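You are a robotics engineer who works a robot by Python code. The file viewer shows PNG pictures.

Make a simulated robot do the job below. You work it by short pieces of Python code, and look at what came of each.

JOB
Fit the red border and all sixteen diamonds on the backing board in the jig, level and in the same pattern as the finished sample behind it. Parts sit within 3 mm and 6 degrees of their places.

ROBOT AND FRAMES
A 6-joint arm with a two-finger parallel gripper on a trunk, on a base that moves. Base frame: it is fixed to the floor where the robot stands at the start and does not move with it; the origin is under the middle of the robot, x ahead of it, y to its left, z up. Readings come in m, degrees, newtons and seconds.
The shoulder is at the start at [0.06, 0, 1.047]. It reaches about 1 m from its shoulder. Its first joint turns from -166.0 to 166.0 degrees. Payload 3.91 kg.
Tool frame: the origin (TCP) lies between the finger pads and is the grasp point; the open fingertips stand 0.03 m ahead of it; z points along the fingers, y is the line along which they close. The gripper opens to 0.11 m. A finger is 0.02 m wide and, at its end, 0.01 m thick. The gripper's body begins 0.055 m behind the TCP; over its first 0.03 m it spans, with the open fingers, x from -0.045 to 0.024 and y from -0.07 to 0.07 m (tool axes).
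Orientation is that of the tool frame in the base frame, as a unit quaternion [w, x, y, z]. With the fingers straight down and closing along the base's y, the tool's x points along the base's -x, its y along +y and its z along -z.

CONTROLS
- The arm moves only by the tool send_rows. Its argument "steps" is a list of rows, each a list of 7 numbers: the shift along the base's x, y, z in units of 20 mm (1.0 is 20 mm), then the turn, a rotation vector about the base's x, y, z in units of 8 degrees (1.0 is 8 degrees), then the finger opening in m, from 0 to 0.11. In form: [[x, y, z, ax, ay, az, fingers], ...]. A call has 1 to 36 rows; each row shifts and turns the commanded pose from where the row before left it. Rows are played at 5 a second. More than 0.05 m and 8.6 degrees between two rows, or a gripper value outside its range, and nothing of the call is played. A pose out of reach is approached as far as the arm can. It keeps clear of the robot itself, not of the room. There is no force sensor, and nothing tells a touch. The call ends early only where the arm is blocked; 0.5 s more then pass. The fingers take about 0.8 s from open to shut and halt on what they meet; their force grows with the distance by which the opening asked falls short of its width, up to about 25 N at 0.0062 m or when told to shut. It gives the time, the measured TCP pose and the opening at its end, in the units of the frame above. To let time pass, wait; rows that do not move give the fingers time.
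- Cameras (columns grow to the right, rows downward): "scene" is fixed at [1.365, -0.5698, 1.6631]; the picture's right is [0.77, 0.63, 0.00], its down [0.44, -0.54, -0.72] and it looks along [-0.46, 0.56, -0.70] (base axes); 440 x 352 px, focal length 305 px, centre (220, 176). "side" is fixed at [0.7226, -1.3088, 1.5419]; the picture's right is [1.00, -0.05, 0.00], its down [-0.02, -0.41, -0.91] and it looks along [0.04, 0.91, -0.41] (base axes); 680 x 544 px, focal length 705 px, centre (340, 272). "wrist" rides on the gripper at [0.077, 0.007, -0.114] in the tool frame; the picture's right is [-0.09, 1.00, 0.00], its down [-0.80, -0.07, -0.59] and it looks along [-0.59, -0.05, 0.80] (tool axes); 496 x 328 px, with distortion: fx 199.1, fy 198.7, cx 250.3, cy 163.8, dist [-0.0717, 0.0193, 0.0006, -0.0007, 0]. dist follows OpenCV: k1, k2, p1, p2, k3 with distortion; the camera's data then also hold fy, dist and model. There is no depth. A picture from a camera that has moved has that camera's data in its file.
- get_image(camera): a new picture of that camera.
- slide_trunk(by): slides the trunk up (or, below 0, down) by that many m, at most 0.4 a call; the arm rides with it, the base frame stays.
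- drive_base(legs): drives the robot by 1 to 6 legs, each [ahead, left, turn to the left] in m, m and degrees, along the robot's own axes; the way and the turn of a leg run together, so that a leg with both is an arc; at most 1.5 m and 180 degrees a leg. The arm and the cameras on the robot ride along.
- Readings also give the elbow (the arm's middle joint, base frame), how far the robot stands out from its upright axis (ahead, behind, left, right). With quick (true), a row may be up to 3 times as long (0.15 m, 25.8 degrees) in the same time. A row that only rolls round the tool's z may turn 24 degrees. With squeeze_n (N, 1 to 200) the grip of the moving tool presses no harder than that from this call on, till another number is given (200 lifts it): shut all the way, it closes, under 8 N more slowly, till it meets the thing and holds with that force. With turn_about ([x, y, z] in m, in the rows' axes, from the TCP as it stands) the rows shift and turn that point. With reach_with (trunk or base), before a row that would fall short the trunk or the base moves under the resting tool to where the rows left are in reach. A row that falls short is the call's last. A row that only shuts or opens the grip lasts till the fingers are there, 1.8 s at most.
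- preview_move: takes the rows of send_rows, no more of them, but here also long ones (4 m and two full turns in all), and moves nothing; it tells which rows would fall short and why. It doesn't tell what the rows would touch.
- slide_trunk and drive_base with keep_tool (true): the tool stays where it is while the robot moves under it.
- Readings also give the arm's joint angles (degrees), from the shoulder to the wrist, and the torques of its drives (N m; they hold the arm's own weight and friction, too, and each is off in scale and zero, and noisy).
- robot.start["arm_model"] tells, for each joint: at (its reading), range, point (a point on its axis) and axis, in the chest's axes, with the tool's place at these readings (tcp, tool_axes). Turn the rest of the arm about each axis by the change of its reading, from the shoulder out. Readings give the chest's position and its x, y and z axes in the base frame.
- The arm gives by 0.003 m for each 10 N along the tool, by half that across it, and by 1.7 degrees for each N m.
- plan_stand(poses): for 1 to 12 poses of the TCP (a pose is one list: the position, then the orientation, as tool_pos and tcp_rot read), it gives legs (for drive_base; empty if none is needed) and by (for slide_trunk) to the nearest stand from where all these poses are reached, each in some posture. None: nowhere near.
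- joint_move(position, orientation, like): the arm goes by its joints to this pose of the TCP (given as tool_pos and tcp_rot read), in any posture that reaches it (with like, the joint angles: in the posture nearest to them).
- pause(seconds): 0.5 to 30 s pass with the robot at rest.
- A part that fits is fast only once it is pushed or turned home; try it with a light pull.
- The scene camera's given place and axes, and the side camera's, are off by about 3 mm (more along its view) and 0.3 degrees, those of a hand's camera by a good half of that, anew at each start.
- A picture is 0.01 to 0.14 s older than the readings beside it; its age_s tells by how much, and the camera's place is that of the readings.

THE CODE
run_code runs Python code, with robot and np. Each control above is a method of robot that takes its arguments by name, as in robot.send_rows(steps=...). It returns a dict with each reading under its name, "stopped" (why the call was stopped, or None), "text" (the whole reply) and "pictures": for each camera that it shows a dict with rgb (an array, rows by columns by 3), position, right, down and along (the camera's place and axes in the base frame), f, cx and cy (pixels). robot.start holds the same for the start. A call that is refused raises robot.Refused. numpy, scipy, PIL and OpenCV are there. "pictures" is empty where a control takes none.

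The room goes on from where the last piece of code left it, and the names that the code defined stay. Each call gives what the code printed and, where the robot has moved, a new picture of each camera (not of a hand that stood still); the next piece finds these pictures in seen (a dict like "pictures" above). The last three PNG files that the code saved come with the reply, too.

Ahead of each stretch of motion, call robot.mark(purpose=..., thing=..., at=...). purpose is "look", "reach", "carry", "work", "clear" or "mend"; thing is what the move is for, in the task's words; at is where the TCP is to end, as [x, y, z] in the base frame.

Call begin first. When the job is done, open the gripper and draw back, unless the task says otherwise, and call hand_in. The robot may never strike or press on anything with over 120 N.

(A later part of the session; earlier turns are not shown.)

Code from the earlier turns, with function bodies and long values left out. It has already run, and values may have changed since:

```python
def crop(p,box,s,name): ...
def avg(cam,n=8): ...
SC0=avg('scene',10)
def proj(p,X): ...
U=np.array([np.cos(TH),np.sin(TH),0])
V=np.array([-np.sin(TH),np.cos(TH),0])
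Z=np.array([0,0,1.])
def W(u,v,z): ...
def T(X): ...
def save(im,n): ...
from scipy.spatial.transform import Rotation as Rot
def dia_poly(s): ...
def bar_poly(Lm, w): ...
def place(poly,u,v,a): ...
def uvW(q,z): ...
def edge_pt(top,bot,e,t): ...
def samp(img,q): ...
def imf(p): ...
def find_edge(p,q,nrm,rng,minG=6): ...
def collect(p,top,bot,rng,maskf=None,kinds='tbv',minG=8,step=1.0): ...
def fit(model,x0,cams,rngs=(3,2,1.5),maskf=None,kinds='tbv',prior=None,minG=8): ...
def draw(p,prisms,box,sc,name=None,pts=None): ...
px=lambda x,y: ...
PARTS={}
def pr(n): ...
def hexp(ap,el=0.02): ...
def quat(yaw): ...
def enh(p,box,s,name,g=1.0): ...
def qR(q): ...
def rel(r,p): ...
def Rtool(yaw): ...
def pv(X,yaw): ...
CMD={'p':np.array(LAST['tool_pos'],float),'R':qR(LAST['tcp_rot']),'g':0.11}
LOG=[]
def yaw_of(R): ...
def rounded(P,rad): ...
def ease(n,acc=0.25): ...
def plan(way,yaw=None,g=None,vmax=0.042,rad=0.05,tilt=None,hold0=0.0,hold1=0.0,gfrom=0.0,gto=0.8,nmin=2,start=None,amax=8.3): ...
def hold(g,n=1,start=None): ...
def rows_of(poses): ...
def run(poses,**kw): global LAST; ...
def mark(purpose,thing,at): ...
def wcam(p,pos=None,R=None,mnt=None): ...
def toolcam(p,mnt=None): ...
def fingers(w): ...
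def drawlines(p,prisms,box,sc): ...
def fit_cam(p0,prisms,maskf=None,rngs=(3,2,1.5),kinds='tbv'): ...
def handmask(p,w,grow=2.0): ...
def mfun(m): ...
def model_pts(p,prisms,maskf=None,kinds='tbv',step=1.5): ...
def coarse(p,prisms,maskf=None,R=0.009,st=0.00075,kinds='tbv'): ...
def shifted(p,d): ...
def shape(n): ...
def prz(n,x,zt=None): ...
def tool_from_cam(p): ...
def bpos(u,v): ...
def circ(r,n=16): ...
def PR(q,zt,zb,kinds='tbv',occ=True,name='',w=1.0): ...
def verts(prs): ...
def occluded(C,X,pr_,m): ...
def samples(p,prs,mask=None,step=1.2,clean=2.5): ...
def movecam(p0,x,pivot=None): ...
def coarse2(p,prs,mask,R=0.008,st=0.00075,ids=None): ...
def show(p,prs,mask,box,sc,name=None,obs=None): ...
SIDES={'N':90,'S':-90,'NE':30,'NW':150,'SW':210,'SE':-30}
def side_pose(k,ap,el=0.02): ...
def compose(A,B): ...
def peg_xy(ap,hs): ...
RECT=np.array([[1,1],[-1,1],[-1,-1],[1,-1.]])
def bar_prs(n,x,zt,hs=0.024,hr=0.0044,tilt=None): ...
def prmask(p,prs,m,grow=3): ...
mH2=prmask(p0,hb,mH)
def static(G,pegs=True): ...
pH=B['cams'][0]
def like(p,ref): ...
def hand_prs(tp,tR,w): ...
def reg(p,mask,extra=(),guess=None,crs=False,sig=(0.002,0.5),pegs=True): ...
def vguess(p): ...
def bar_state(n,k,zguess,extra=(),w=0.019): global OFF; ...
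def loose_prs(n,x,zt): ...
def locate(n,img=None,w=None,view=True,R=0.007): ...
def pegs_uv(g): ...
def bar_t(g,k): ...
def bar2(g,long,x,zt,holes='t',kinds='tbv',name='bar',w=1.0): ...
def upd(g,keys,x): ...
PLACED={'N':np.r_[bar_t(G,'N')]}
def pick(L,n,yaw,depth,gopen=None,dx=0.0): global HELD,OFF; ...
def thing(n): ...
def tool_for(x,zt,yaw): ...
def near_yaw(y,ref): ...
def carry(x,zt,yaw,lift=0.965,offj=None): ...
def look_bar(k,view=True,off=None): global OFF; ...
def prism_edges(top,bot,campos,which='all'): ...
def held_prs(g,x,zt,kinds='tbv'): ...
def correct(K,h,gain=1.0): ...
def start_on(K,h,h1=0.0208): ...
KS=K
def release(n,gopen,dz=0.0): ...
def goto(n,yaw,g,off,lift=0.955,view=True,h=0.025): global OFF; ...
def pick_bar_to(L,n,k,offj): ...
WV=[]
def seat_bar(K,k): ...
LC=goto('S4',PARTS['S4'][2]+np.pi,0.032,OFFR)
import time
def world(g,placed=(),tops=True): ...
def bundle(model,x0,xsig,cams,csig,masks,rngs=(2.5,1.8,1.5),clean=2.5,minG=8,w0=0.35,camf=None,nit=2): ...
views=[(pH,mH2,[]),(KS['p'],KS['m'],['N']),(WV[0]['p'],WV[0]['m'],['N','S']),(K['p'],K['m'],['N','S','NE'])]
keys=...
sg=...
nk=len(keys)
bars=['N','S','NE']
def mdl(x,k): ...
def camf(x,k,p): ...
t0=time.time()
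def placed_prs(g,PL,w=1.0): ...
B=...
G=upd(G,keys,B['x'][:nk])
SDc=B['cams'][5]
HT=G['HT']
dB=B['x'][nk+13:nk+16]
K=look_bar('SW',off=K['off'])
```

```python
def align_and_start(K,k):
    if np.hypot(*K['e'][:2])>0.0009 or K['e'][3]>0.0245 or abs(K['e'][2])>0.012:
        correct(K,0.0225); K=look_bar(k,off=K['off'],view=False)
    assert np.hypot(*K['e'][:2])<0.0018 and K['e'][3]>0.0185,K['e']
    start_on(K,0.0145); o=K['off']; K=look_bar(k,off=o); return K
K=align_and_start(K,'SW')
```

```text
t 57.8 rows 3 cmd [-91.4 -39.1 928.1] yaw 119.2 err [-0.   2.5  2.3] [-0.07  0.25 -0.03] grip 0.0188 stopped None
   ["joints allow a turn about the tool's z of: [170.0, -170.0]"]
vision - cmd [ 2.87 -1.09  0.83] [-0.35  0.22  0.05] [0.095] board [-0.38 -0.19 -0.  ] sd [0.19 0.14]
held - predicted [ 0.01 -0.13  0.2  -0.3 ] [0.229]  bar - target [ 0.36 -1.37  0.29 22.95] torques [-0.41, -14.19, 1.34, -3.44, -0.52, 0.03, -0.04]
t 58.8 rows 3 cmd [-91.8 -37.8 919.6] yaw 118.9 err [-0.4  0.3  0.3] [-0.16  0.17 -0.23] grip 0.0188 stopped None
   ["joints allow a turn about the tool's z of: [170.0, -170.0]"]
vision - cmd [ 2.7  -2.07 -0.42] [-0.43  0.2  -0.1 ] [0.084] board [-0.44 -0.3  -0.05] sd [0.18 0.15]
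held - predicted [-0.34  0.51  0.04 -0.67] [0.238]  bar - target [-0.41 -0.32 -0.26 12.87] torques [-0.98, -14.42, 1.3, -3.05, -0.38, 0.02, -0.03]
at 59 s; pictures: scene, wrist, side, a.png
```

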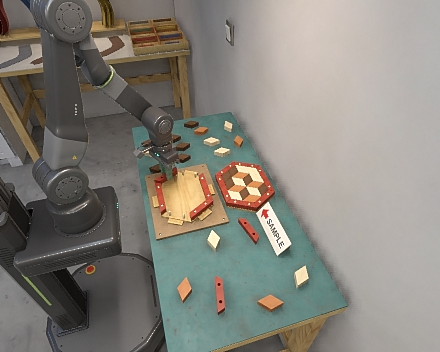

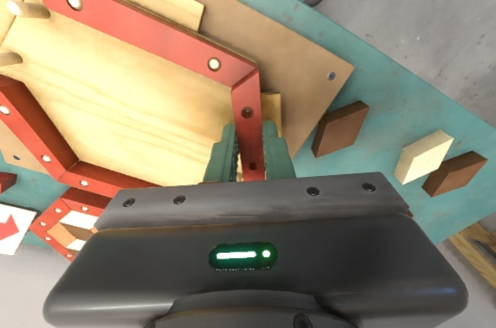

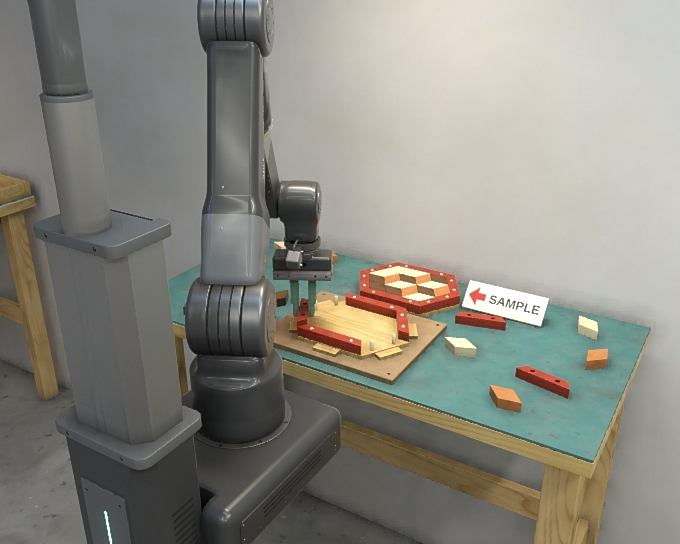

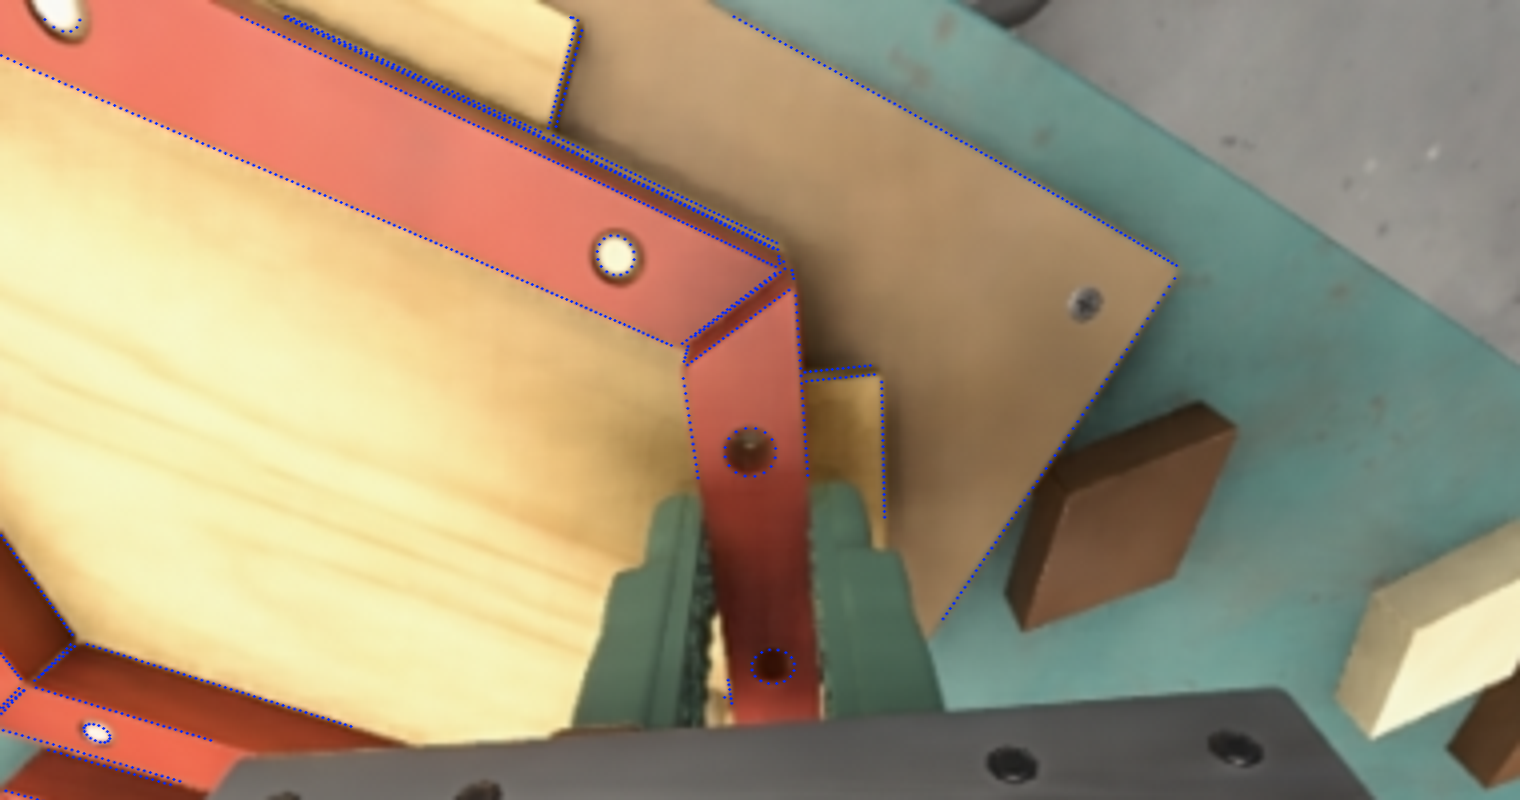

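```python
seat_bar(K,'SW')
LC=goto('S3',PARTS['S3'][2]+np.pi,0.032,0.004*U+0.0005*V+0.0005*Z)
```

```text
t 60.0 rows 4 cmd [-91.8 -37.8 903.7] yaw 118.9 err [0.7 0.3 5.7] [-0.08  0.08 -0.23] grip 0.0188 stopped None
   ["joints allow a turn about the tool's z of: [170.0, -170.0]"]
vision - cmd [ 3.24 -2.09  3.8 ] [-0.36  0.33 -0.08] [0.085] board [-0.29 -0.33 -0.04] sd [0.18 0.14]
held - predicted [ 0.39 -0.59 -0.12 -0.75] [0.199]  bar - target [ 0.64 -1.38 -0.42  1.14] torques [-0.18, -9.53, 1.47, -1.08, -0.19, 0.13, -0.03]
t 61.1 rows 2 cmd [-91.8 -37.8 905.7] yaw 118.9 err [ 0.6  1.3 -0. ] [-0.16  0.17 -0.23] grip 0.029 stopped None
   ["joints allow a turn about the tool's z of: [170.0, -170.0]"]
t 64.9 rows 15 cmd [371.3  18.8 921. ] yaw 168.1 err [1.6 1.9 2.5] [-0.   -0.   -0.08] grip 0.0318 stopped None
   ["joints allow a turn about the tool's z of: [290.0, -50.0]"]
S3 vision - cmd [ 4.73  0.04 -0.3 ] [-0.33  0.07 -0.24] [0.082] part moved [-0.01 -0.42 -0.13] n 490 sdz 0.45
at 65 s; pictures: scene, wrist, side, b.png, a.png
```

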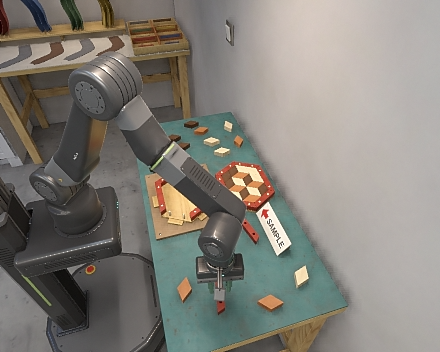

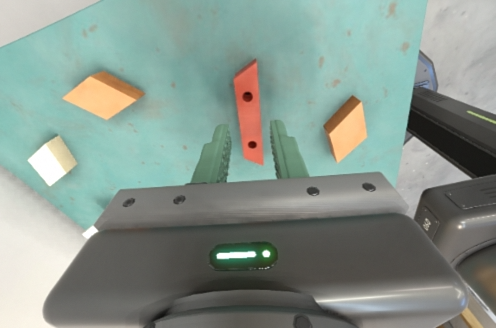

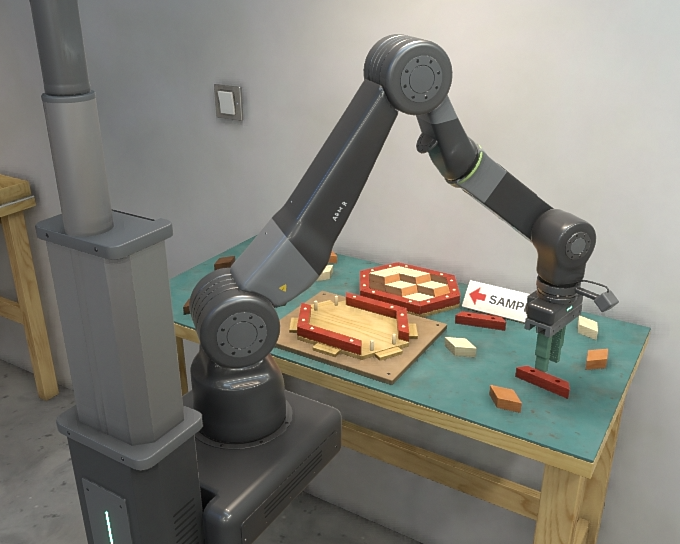

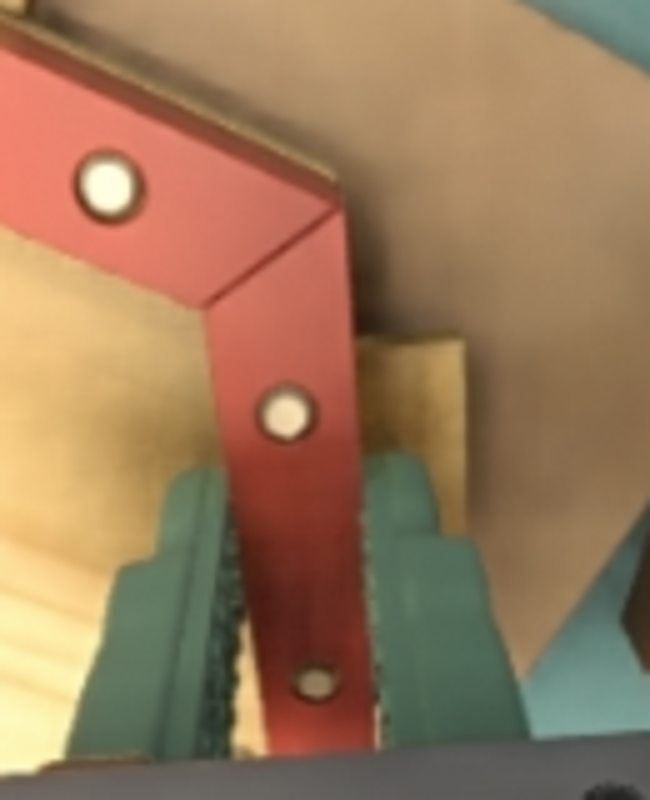

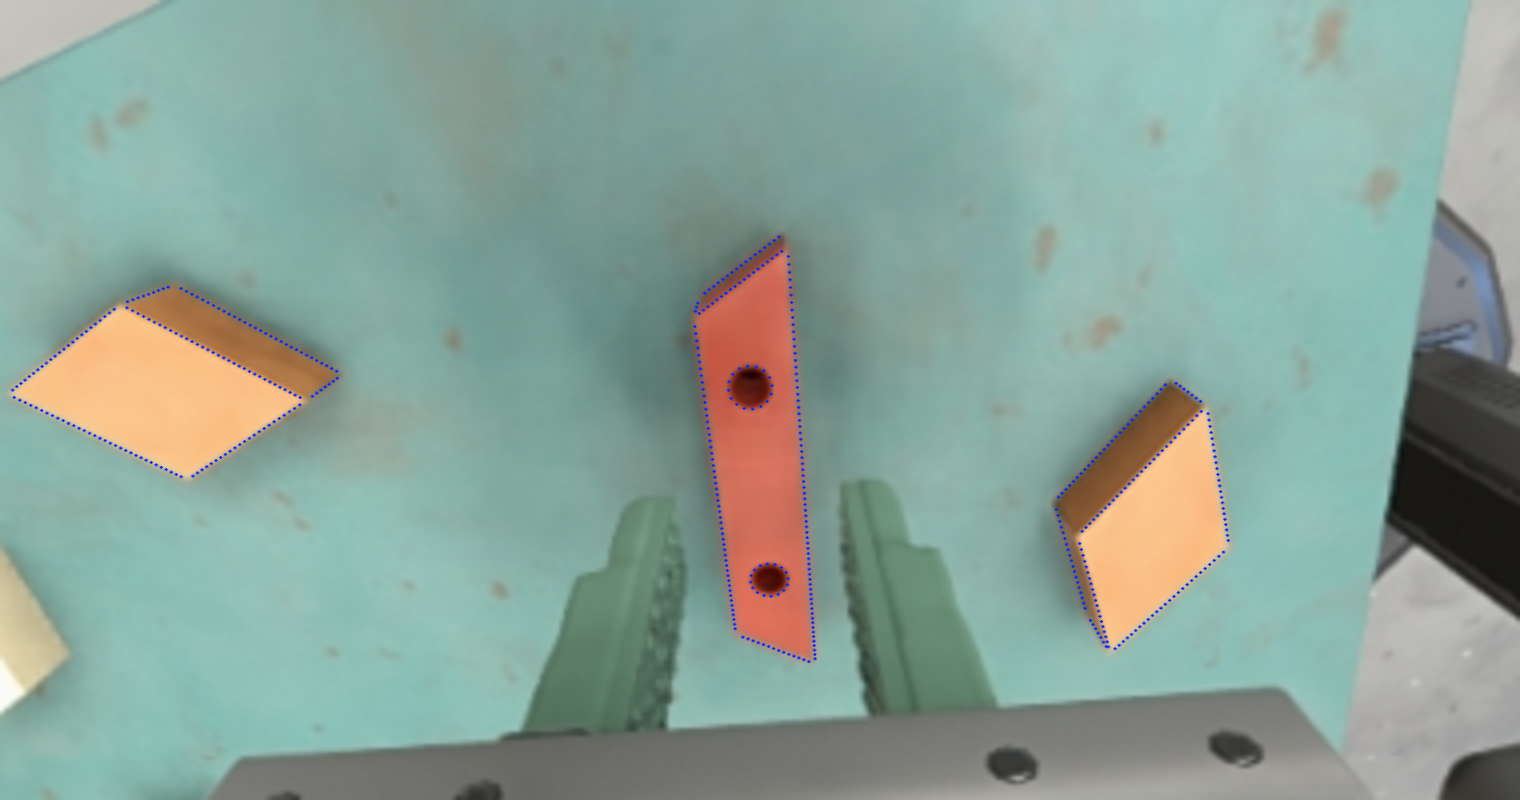

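```python
K=pick_bar_to(LC,'S3','NW',0.003*U-0.0005*V+0.0008*Z)
```

```text
t 66.8 rows 5 cmd [370.6  18.8 885.8] yaw 168.2 err [1.3 1.7 1.9] [-0.06  0.15 -0.19] grip 0.0186 stopped None
   ["joints allow a turn about the tool's z of: [290.0, -50.0]"]
S3 vision - cmd [3.82 0.47 0.51] [-0.43  0.13 -0.35] [0.091] part moved [-0.04 -0.49 -0.12] n 416 sdz 0.37
held top centre in tool [ 0.98  0.15 19.81] angle -179.88
t 70.6 rows 17 cmd [-91.   42.5 929.5] yaw 59.3 err [2.  1.7 1.4] [ 0.03 -0.11  0.16] grip 0.0186 stopped None
   ["joints allow a turn about the tool's z of: [120.0, -220.0]"]
vision - cmd [ 5.09 -1.09  0.69] [0.1  0.15 0.19] [0.106] board [-0.01 -0.16  0.06] sd [0.15 0.15]
held - predicted [-0.08  0.33  0.25 -0.15] [0.328]  bar - target [2.010e+00 2.000e-02 3.900e-01 2.375e+01] torques [-0.61, -17.67, 1.44, -4.08, -0.59, -0.01, -0.11]
at 71 s; pictures: scene, wrist, side, a.png
```

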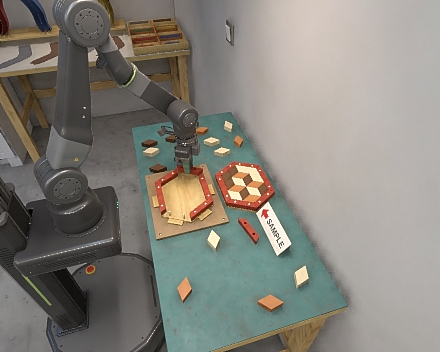

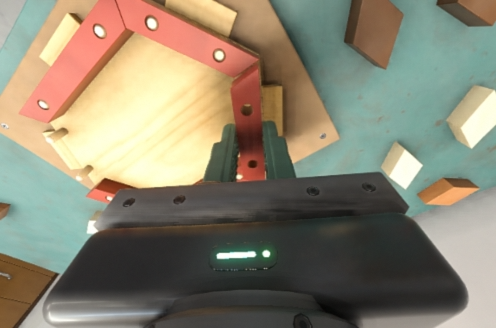

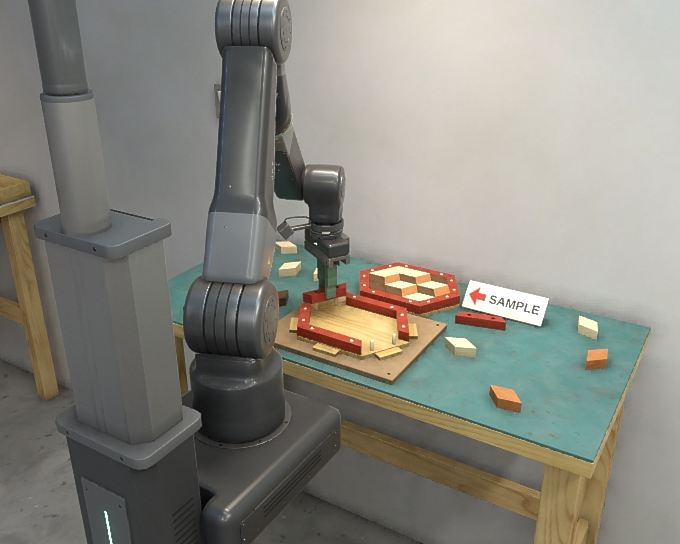

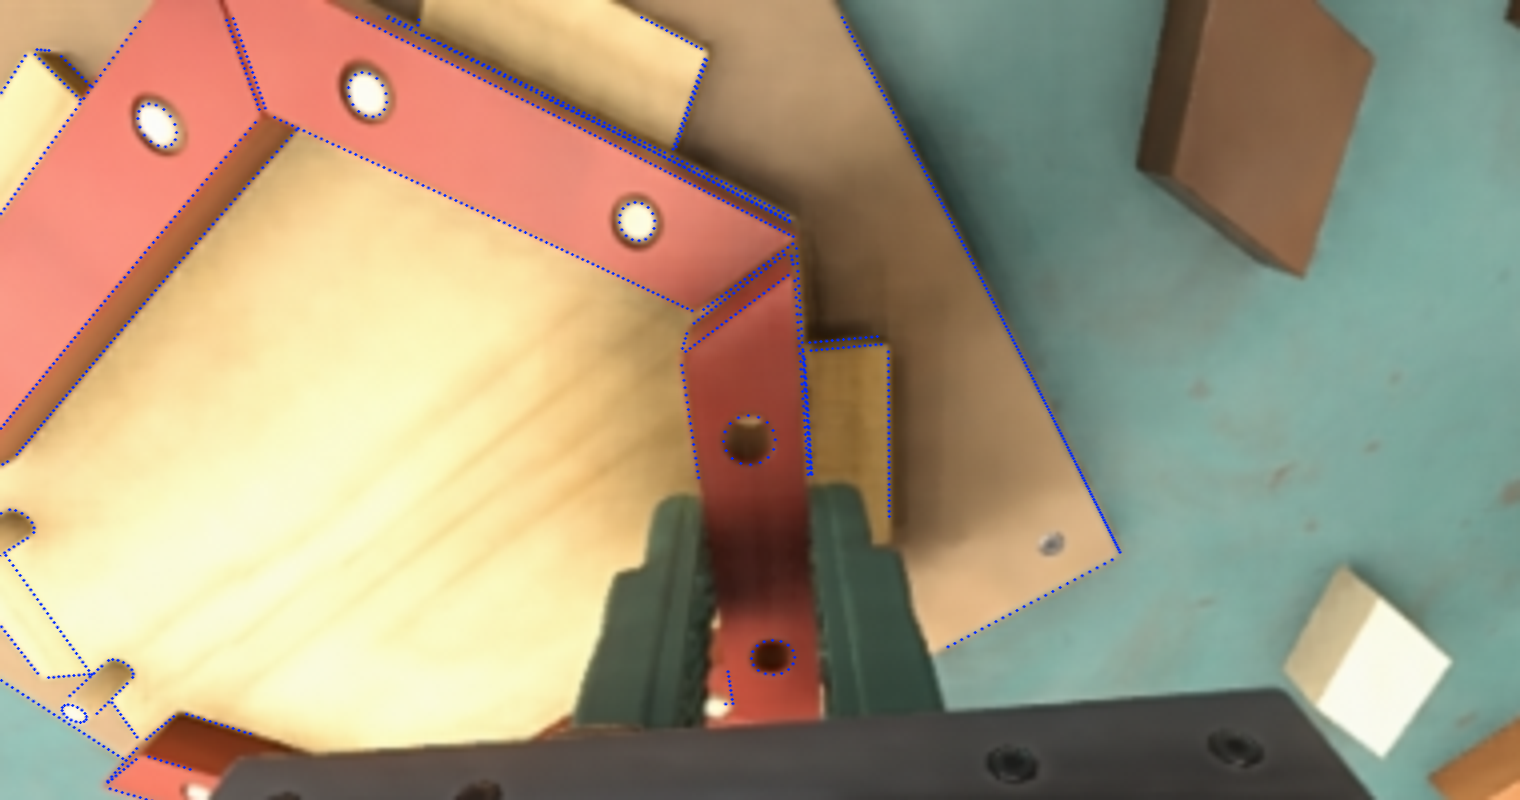

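```python
def bias(K,k,b=0.00025):
    n_=np.radians(SIDES[k]); K=dict(K); K['e']=K['e']-np.array([np.cos(n_)*b,np.sin(n_)*b,0,0]); return K
def align_and_start(K,k):
    if np.hypot(*K['e'][:2])>0.0009 or K['e'][3]>0.0245 or abs(K['e'][2])>0.012:
        correct(bias(K,k),0.0225); K=look_bar(k,off=K['off'],view=False)
    assert np.hypot(*K['e'][:2])<0.0018 and K['e'][3]>0.0185,K['e']
    start_on(bias(K,k),0.0145); o=K['off']; K=look_bar(k,off=o); return K
K=align_and_start(K,'NW')
```

```text
t 71.5 rows 3 cmd [-93.2  42.6 928.2] yaw 58.9 err [1.1 0.4 1.1] [ 0.05 -0.22 -0.04] grip 0.0186 stopped None
   ["joints allow a turn about the tool's z of: [120.0, -220.0]"]
vision - cmd [ 4.   -1.59  0.27] [0.1  0.13 0.13] [0.112] board [ 0.   -0.22  0.08] sd [0.16 0.16]
held - predicted [-0.12  0.43  0.38 -0.25] [0.238]  bar - target [-1.34 -0.17  0.05 21.99] torques [-0.68, -17.3, 1.46, -4.14, -0.59, -0.02, -0.04]
t 72.4 rows 3 cmd [-92.1  42.9 920.7] yaw 58.8 err [0.8 1.3 5.1] [ 0.1  -0.45  0.01] grip 0.0191 stopped None
   ["joints allow a turn about the tool's z of: [120.0, -220.0]"]
vision - cmd [ 3.61 -2.16  3.95] [ 0.31 -0.14  0.14] [0.113] board [-0.07 -0.18  0.07] sd [0.16 0.15]
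held - predicted [-0.52 -0.21  0.18  0.35] [0.278]  bar - target [-0.85 -1.07 -0.18 18.77] torques [-0.7, -14.49, 1.47, -3.2, -0.27, 0.03, -0.11]
at 72 s; pictures: scene, wrist, side, a.png
```

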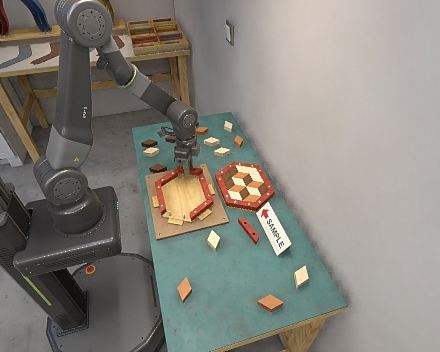

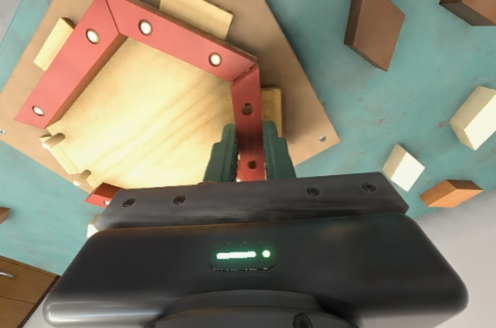

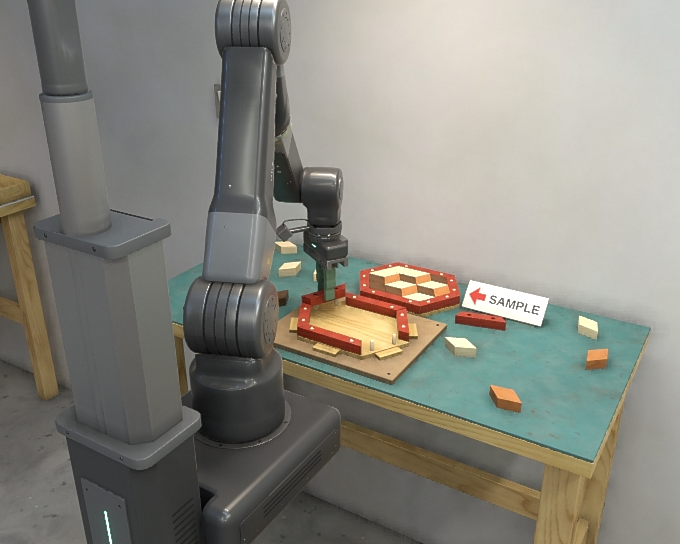

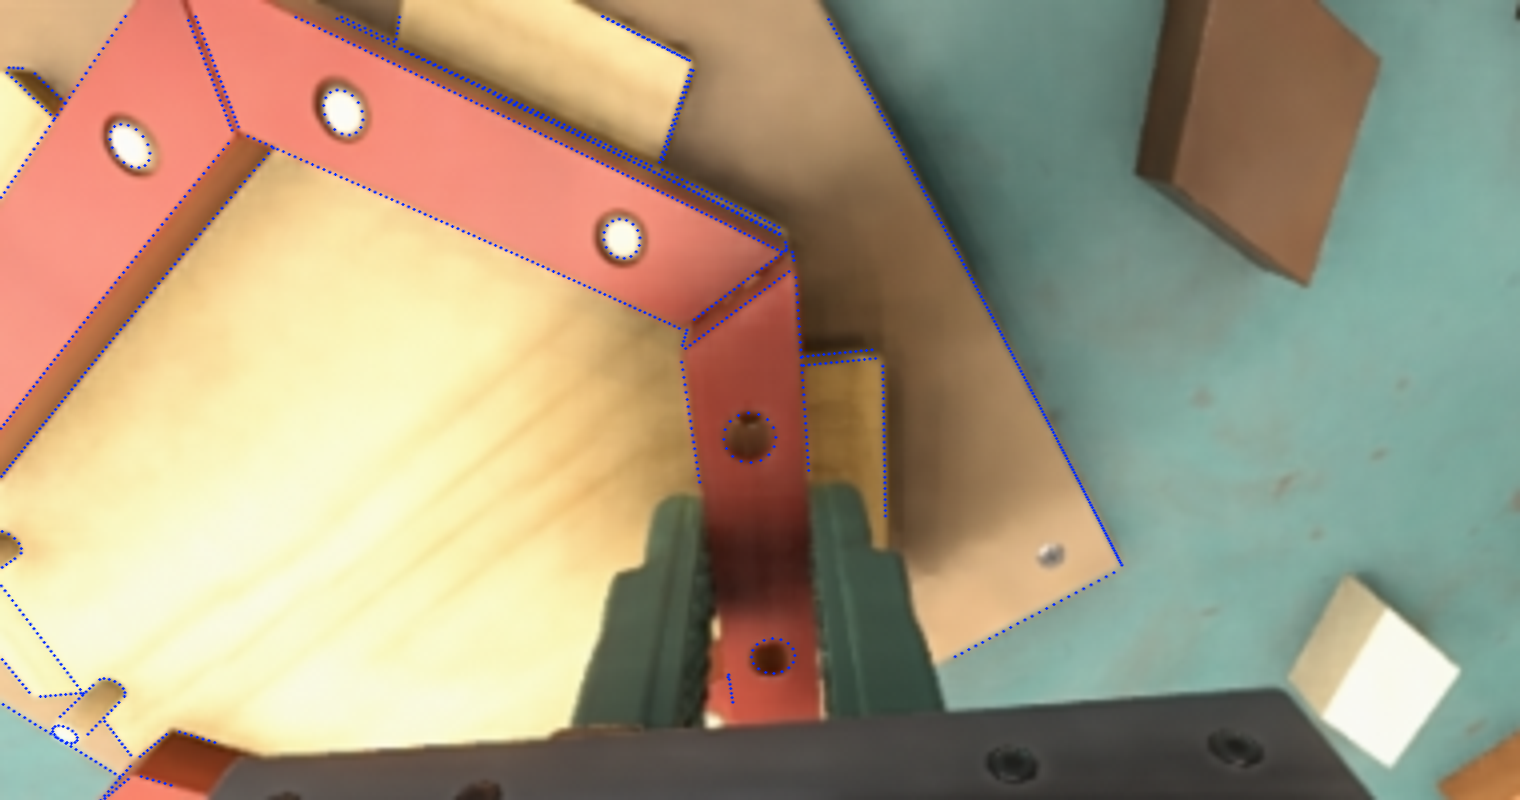

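```python
sd=like(avg('side',6),SDc); sc=avg('scene',6)
def pitch(prs,c,axis,ang):
    R=Rot.from_rotvec(axis*ang); return [dict(q,top=c+R.apply(q['top']-c),bot=c+R.apply(q['bot']-c)) for q in prs]
tp,tR=tool_from_cam(K['p']); hp=hand_prs(tp,tR,0.02); ay=tR.apply([0,1,0])
def hm(x,k): return pitch(held_prs(G,x,x[3]),W(x[0],x[1],x[3]),ay,x[4])+(hp if k else [])
F=bundle(hm,np.r_[K['x'],0],[.001,.001,.01,.001,.03],[K['p'],sd],[None,None],[K['m0'],None]); t=bar_t(K['g'],'NW')
print((F['x'][:2]-t[:2])*1000,(F['x'][3]-G['zb']-HT)*1000,np.degrees(F['x'][4]),F['sd']*1000,F['rms'])
show(sd,hm(F['x'],1)+placed_prs(G,PLACED),None,(285,265,375,330),14,'b.png'); crop(K['p'],(215,50,285,185),8,'a.png')
```

```text
[-0.55162369 -0.87141555] 18.490175019407122 -1.8018973584213036 [0.18286544 0.21068232 3.88316314 0.46598592 9.8956955 ] [0.288, 0.563]
at 72 s; pictures: b.png, a.png
```

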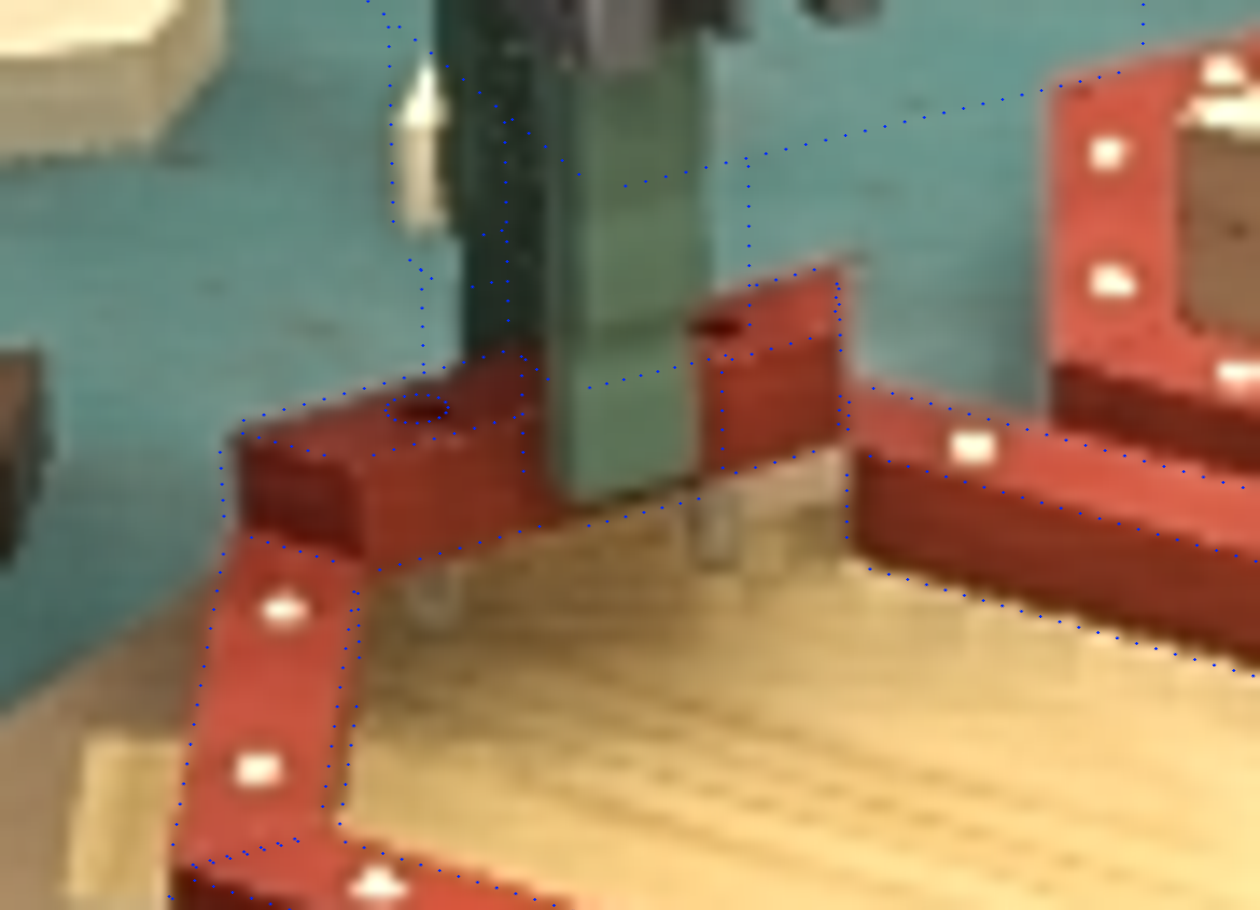

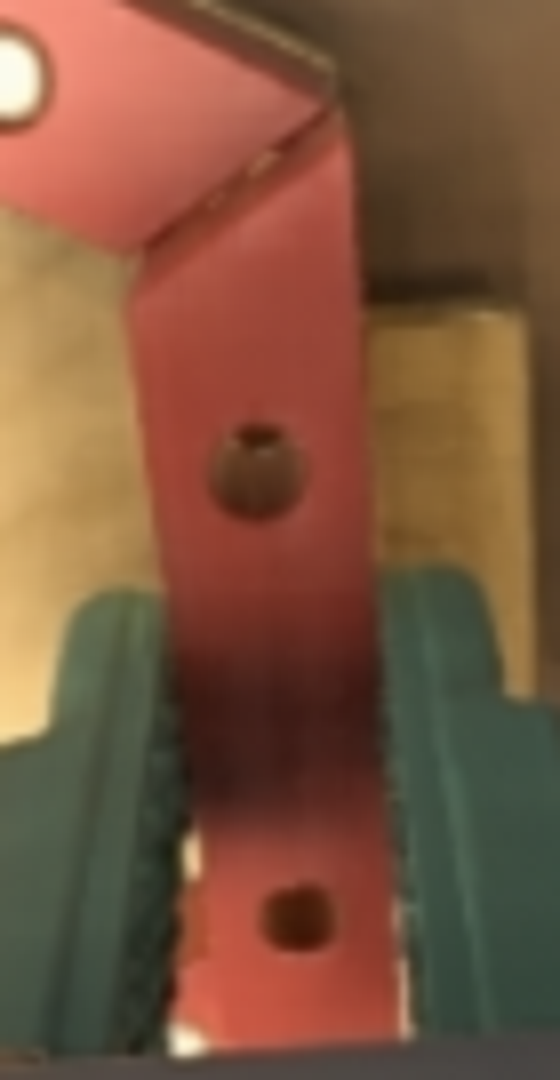

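```python
ks=list(PLACED)
def hand_prs(tp,tR,w,grow=0.001):
    out=[]
    def box(x0,x1,y0,y1,z0,z1):
        q=np.array([[x0,y1],[x1,y1],[x1,y0],[x0,y0]]) 
        return dict(top=tp+tR.apply(np.c_[q,np.full(4,z0)]),bot=tp+tR.apply(np.c_[q,np.full(4,z1)]),kinds='',occ=True,name='hand',w=1)
    for y0,y1 in ((w/2,w/2+0.011+grow),(-w/2-0.011-grow,-w/2)): out.append(box(-0.011-grow,0.011+grow,y0,y1,0,0.031+grow))
    for y0,y1 in ((w/2,w/2+0.016),(-w/2-0.016,-w/2)): out.append(box(-0.013,0.013,y0,y1,-0.06,0.008))
    out.append(box(-0.047,0.027,-0.075,0.075,-0.25,-0.05))
    return out
hp=hand_prs(tp,tR,0.02)
def fm(x,k):
    g=upd(G,['bu','bv','ba'],x[5:8]); PL={q:bar_t(g,q)+x[8+3*i:11+3*i] for i,q in enumerate(ks)}
    return hm(x,k)+world(g,PLACED,tops=(k==0))+placed_prs(g,PL)
x0=np.r_[F['x'],K['g']['bu'],K['g']['bv'],K['g']['ba'],np.zeros(3*len(ks))]
F2=bundle(fm,x0,[.001,.001,.01,.001,.04,.0004,.0004,.004]+[.0004,.0004,.008]*len(ks),[K['p'],sd,sc],[(0.001,0.2),(0.0005,0.02),None],[K['m0'],None,None],clean=1.6,rngs=(2,1.5,1.2))
x=F2['x']; t=bar_t(upd(G,['bu','bv','ba'],x[5:8]),'NW')
print((x[:2]-t[:2])*1000,np.degrees(x[2]-t[2]),(x[3]-G['zb']-HT)*1000,np.degrees(x[4]),F2['sd'][:5]*1000,F2['rms']); print(ks,(x[8:].reshape(-1,3)*[1000,1000,57.3]).round(2),(F2['sd'][8:20]*1000).round(2))
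show(F2['cams'][1],fm(x,1),None,(295,275,365,320),20,'b.png'); show(F2['cams'][2],fm(x,2),None,(155,155,215,195),22,'c.png'); show(F2['cams'][0],fm(x,0),K['m0'],(195,40,295,185),8,'a.png');
```

```text
[-0.35197142 -0.56958402] -360.31630835121626 17.731251795005715 -2.60185038457728 [0.21022789 0.25907104 3.71698513 0.3818886  9.28540957] [0.117, 0.265, 0.128]
['N', 'S', 'NE', 'SW'] [[ 0.    0.42  0.25]
 [ 0.43 -0.13  0.  ]
 [ 0.03 -0.02  0.26]
 [ 0.1   0.1  -0.41]] [0.4  0.28 6.27 0.14 0.08 1.42 0.29 0.33 6.39 0.11 0.14 1.74]
at 72 s; pictures: b.png, c.png, a.png
```

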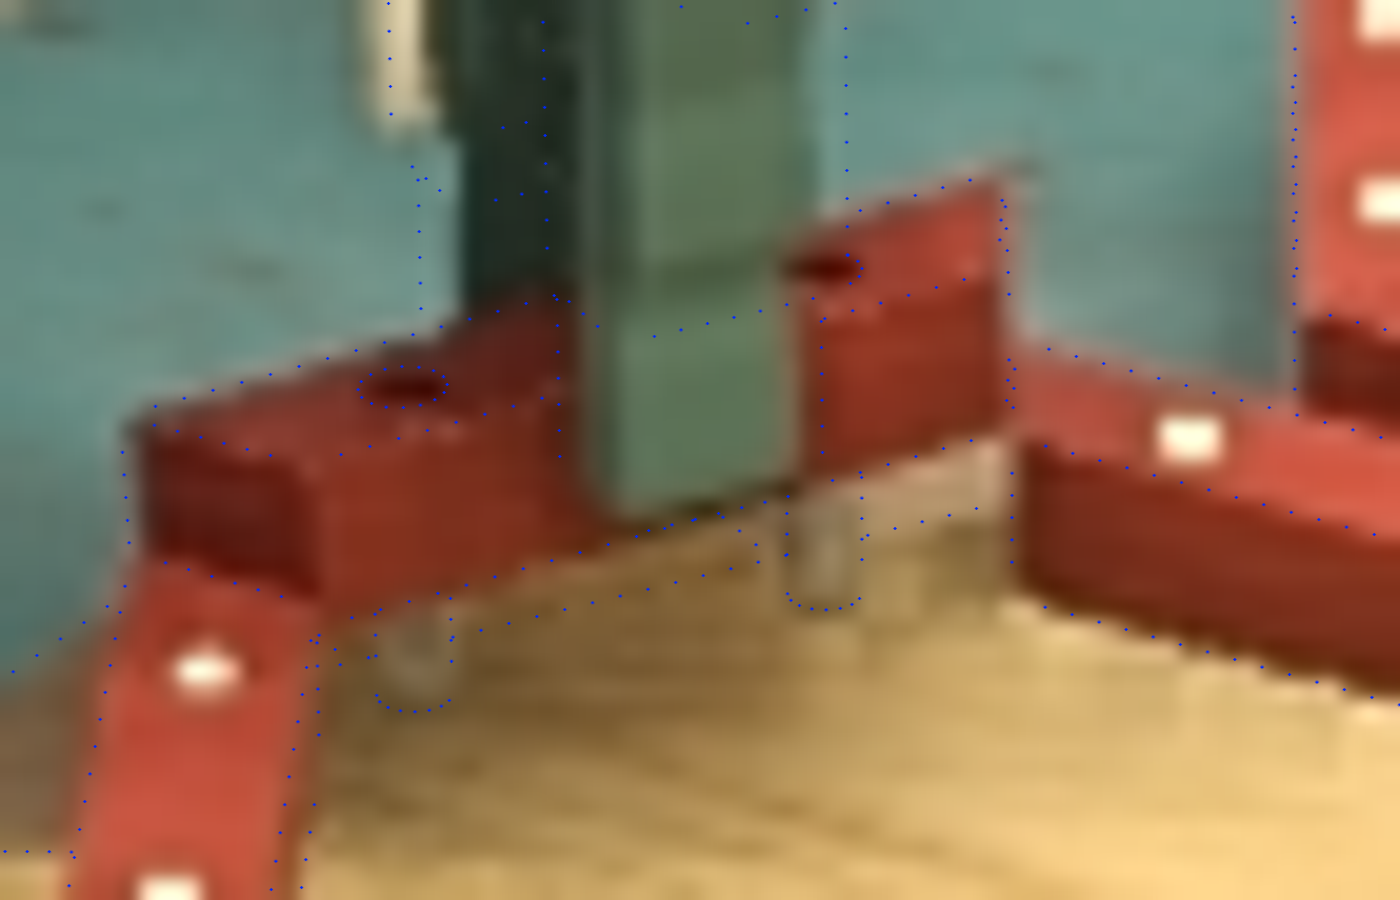

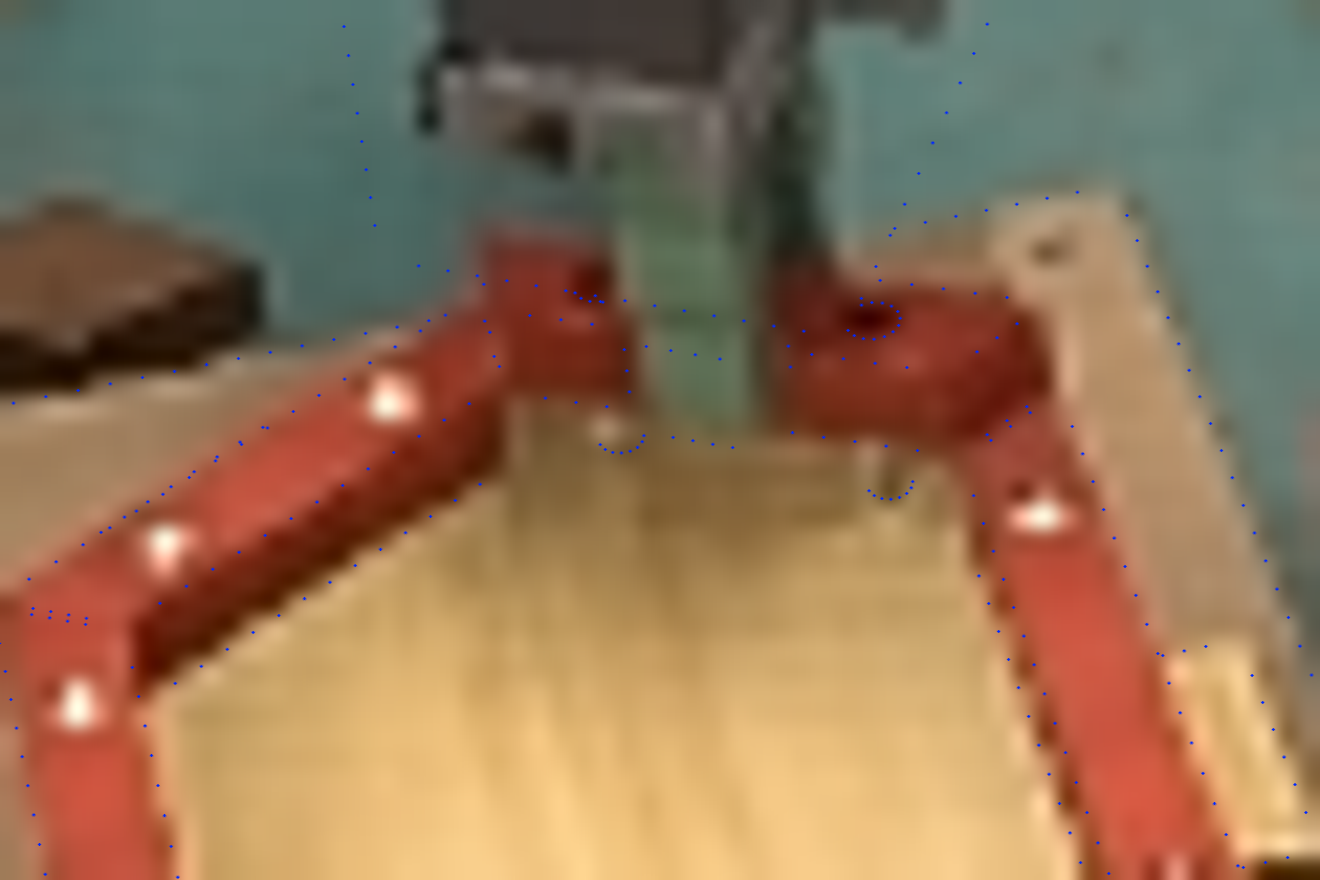

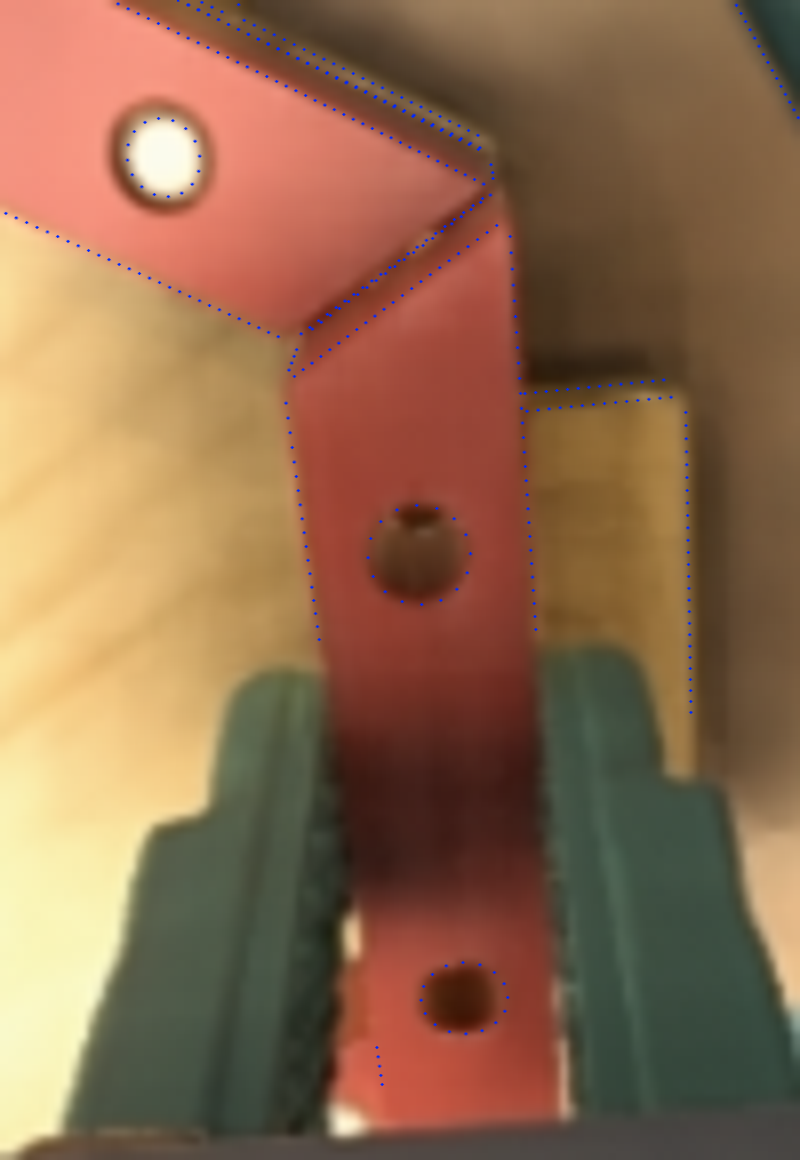

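```python
no=np.cos(np.radians(150))*U+np.sin(np.radians(150))*V
p1=CMD['p']+[0,0,0.0025]+0.0004*no; p2=p1+0.0005*no+[0,0,-0.001]
mark('mend',thing('S3'),p2)
P=plan([p1],yaw=CMD['yaw']+0.004,nmin=1); P+=plan([p2],yaw=CMD['yaw']+0.008,start=P[-1],nmin=2); run(P)
def full_look(k,xg,off,view=True):
    K=look_bar(k,off=off,view=False); sd=like(avg('side',6),SDc); sc=avg('scene',6); ks=list(PLACED)
    tp,tR=tool_from_cam(K['p']); hp=hand_prs(tp,tR,0.02); ay=tR.apply([0,1,0])
    def fm(x,k):
        g=upd(G,['bu','bv','ba'],x[5:8]); PL={q:bar_t(g,q)+x[8+3*i:11+3*i] for i,q in enumerate(ks)}
        return pitch(held_prs(G,x,x[3]),W(x[0],x[1],x[3]),ay,x[4])+(hp if k else [])+world(g,PLACED,tops=(k==0))+placed_prs(g,PL)
    x0=np.r_[K['x'],xg,K['g']['bu'],K['g']['bv'],K['g']['ba'],np.zeros(3*len(ks))]
    F2=bundle(fm,x0,[.001,.001,.01,.001,.04,.0004,.0004,.004]+[.0004,.0004,.008]*len(ks),[K['p'],sd,sc],[(0.001,0.2),(0.0005,0.02),None],[K['m0'],None,None],clean=1.6,rngs=(2,1.5,1.2))
    x=F2['x']; t=bar_t(upd(G,['bu','bv','ba'],x[5:8]),k)
    print('full:',(x[:2]-t[:2])*1000,np.degrees(near_yaw(x[2]-t[2],0)),'h',(x[3]-G['zb']-HT)*1000,'pitch',np.degrees(x[4]),F2['rms'])
    if view:
        c_=proj(sd,W(*x[:2],x[3]-0.01)).astype(int); show(F2['cams'][1],fm(x,1),None,(c_[0]-35,c_[1]-22,c_[0]+35,c_[1]+23),18,'b.png'); show(F2['cams'][0],fm(x,0),K['m0'],(195,40,295,185),7,'a.png')
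    K['full']=x; return K
K=full_look('NW',-0.03,K['off']-[0,0,0.003])
```

```text
t 73.1 rows 3 cmd [-92.8  43.3 922.2] yaw 59.3 err [1.5 0.9 3.4] [ 0.1  -0.45 -0.45] grip 0.0191 stopped None
   ["joints allow a turn about the tool's z of: [120.0, -220.0]"]
vision - cmd [ 4.29 -2.59  2.5 ] [ 0.24 -0.1  -0.29] [0.116] board [-0.03 -0.21  0.08] sd [0.16 0.15]
held - predicted [-0.47 -0.24  0.07  0.21] [0.288]  bar - target [-0.94 -1.05 -0.28 18.67] torques [-0.3, -16.17, 1.47, -4.52, -0.43, -0.27, -0.09]
full: [-0.53370766 -0.52200244] -0.22935501677557374 h 17.719446464805205 pitch -3.0831266031590205 [0.12, 0.267, 0.124]
at 73 s; pictures: scene, wrist, side, b.png, a.png
```

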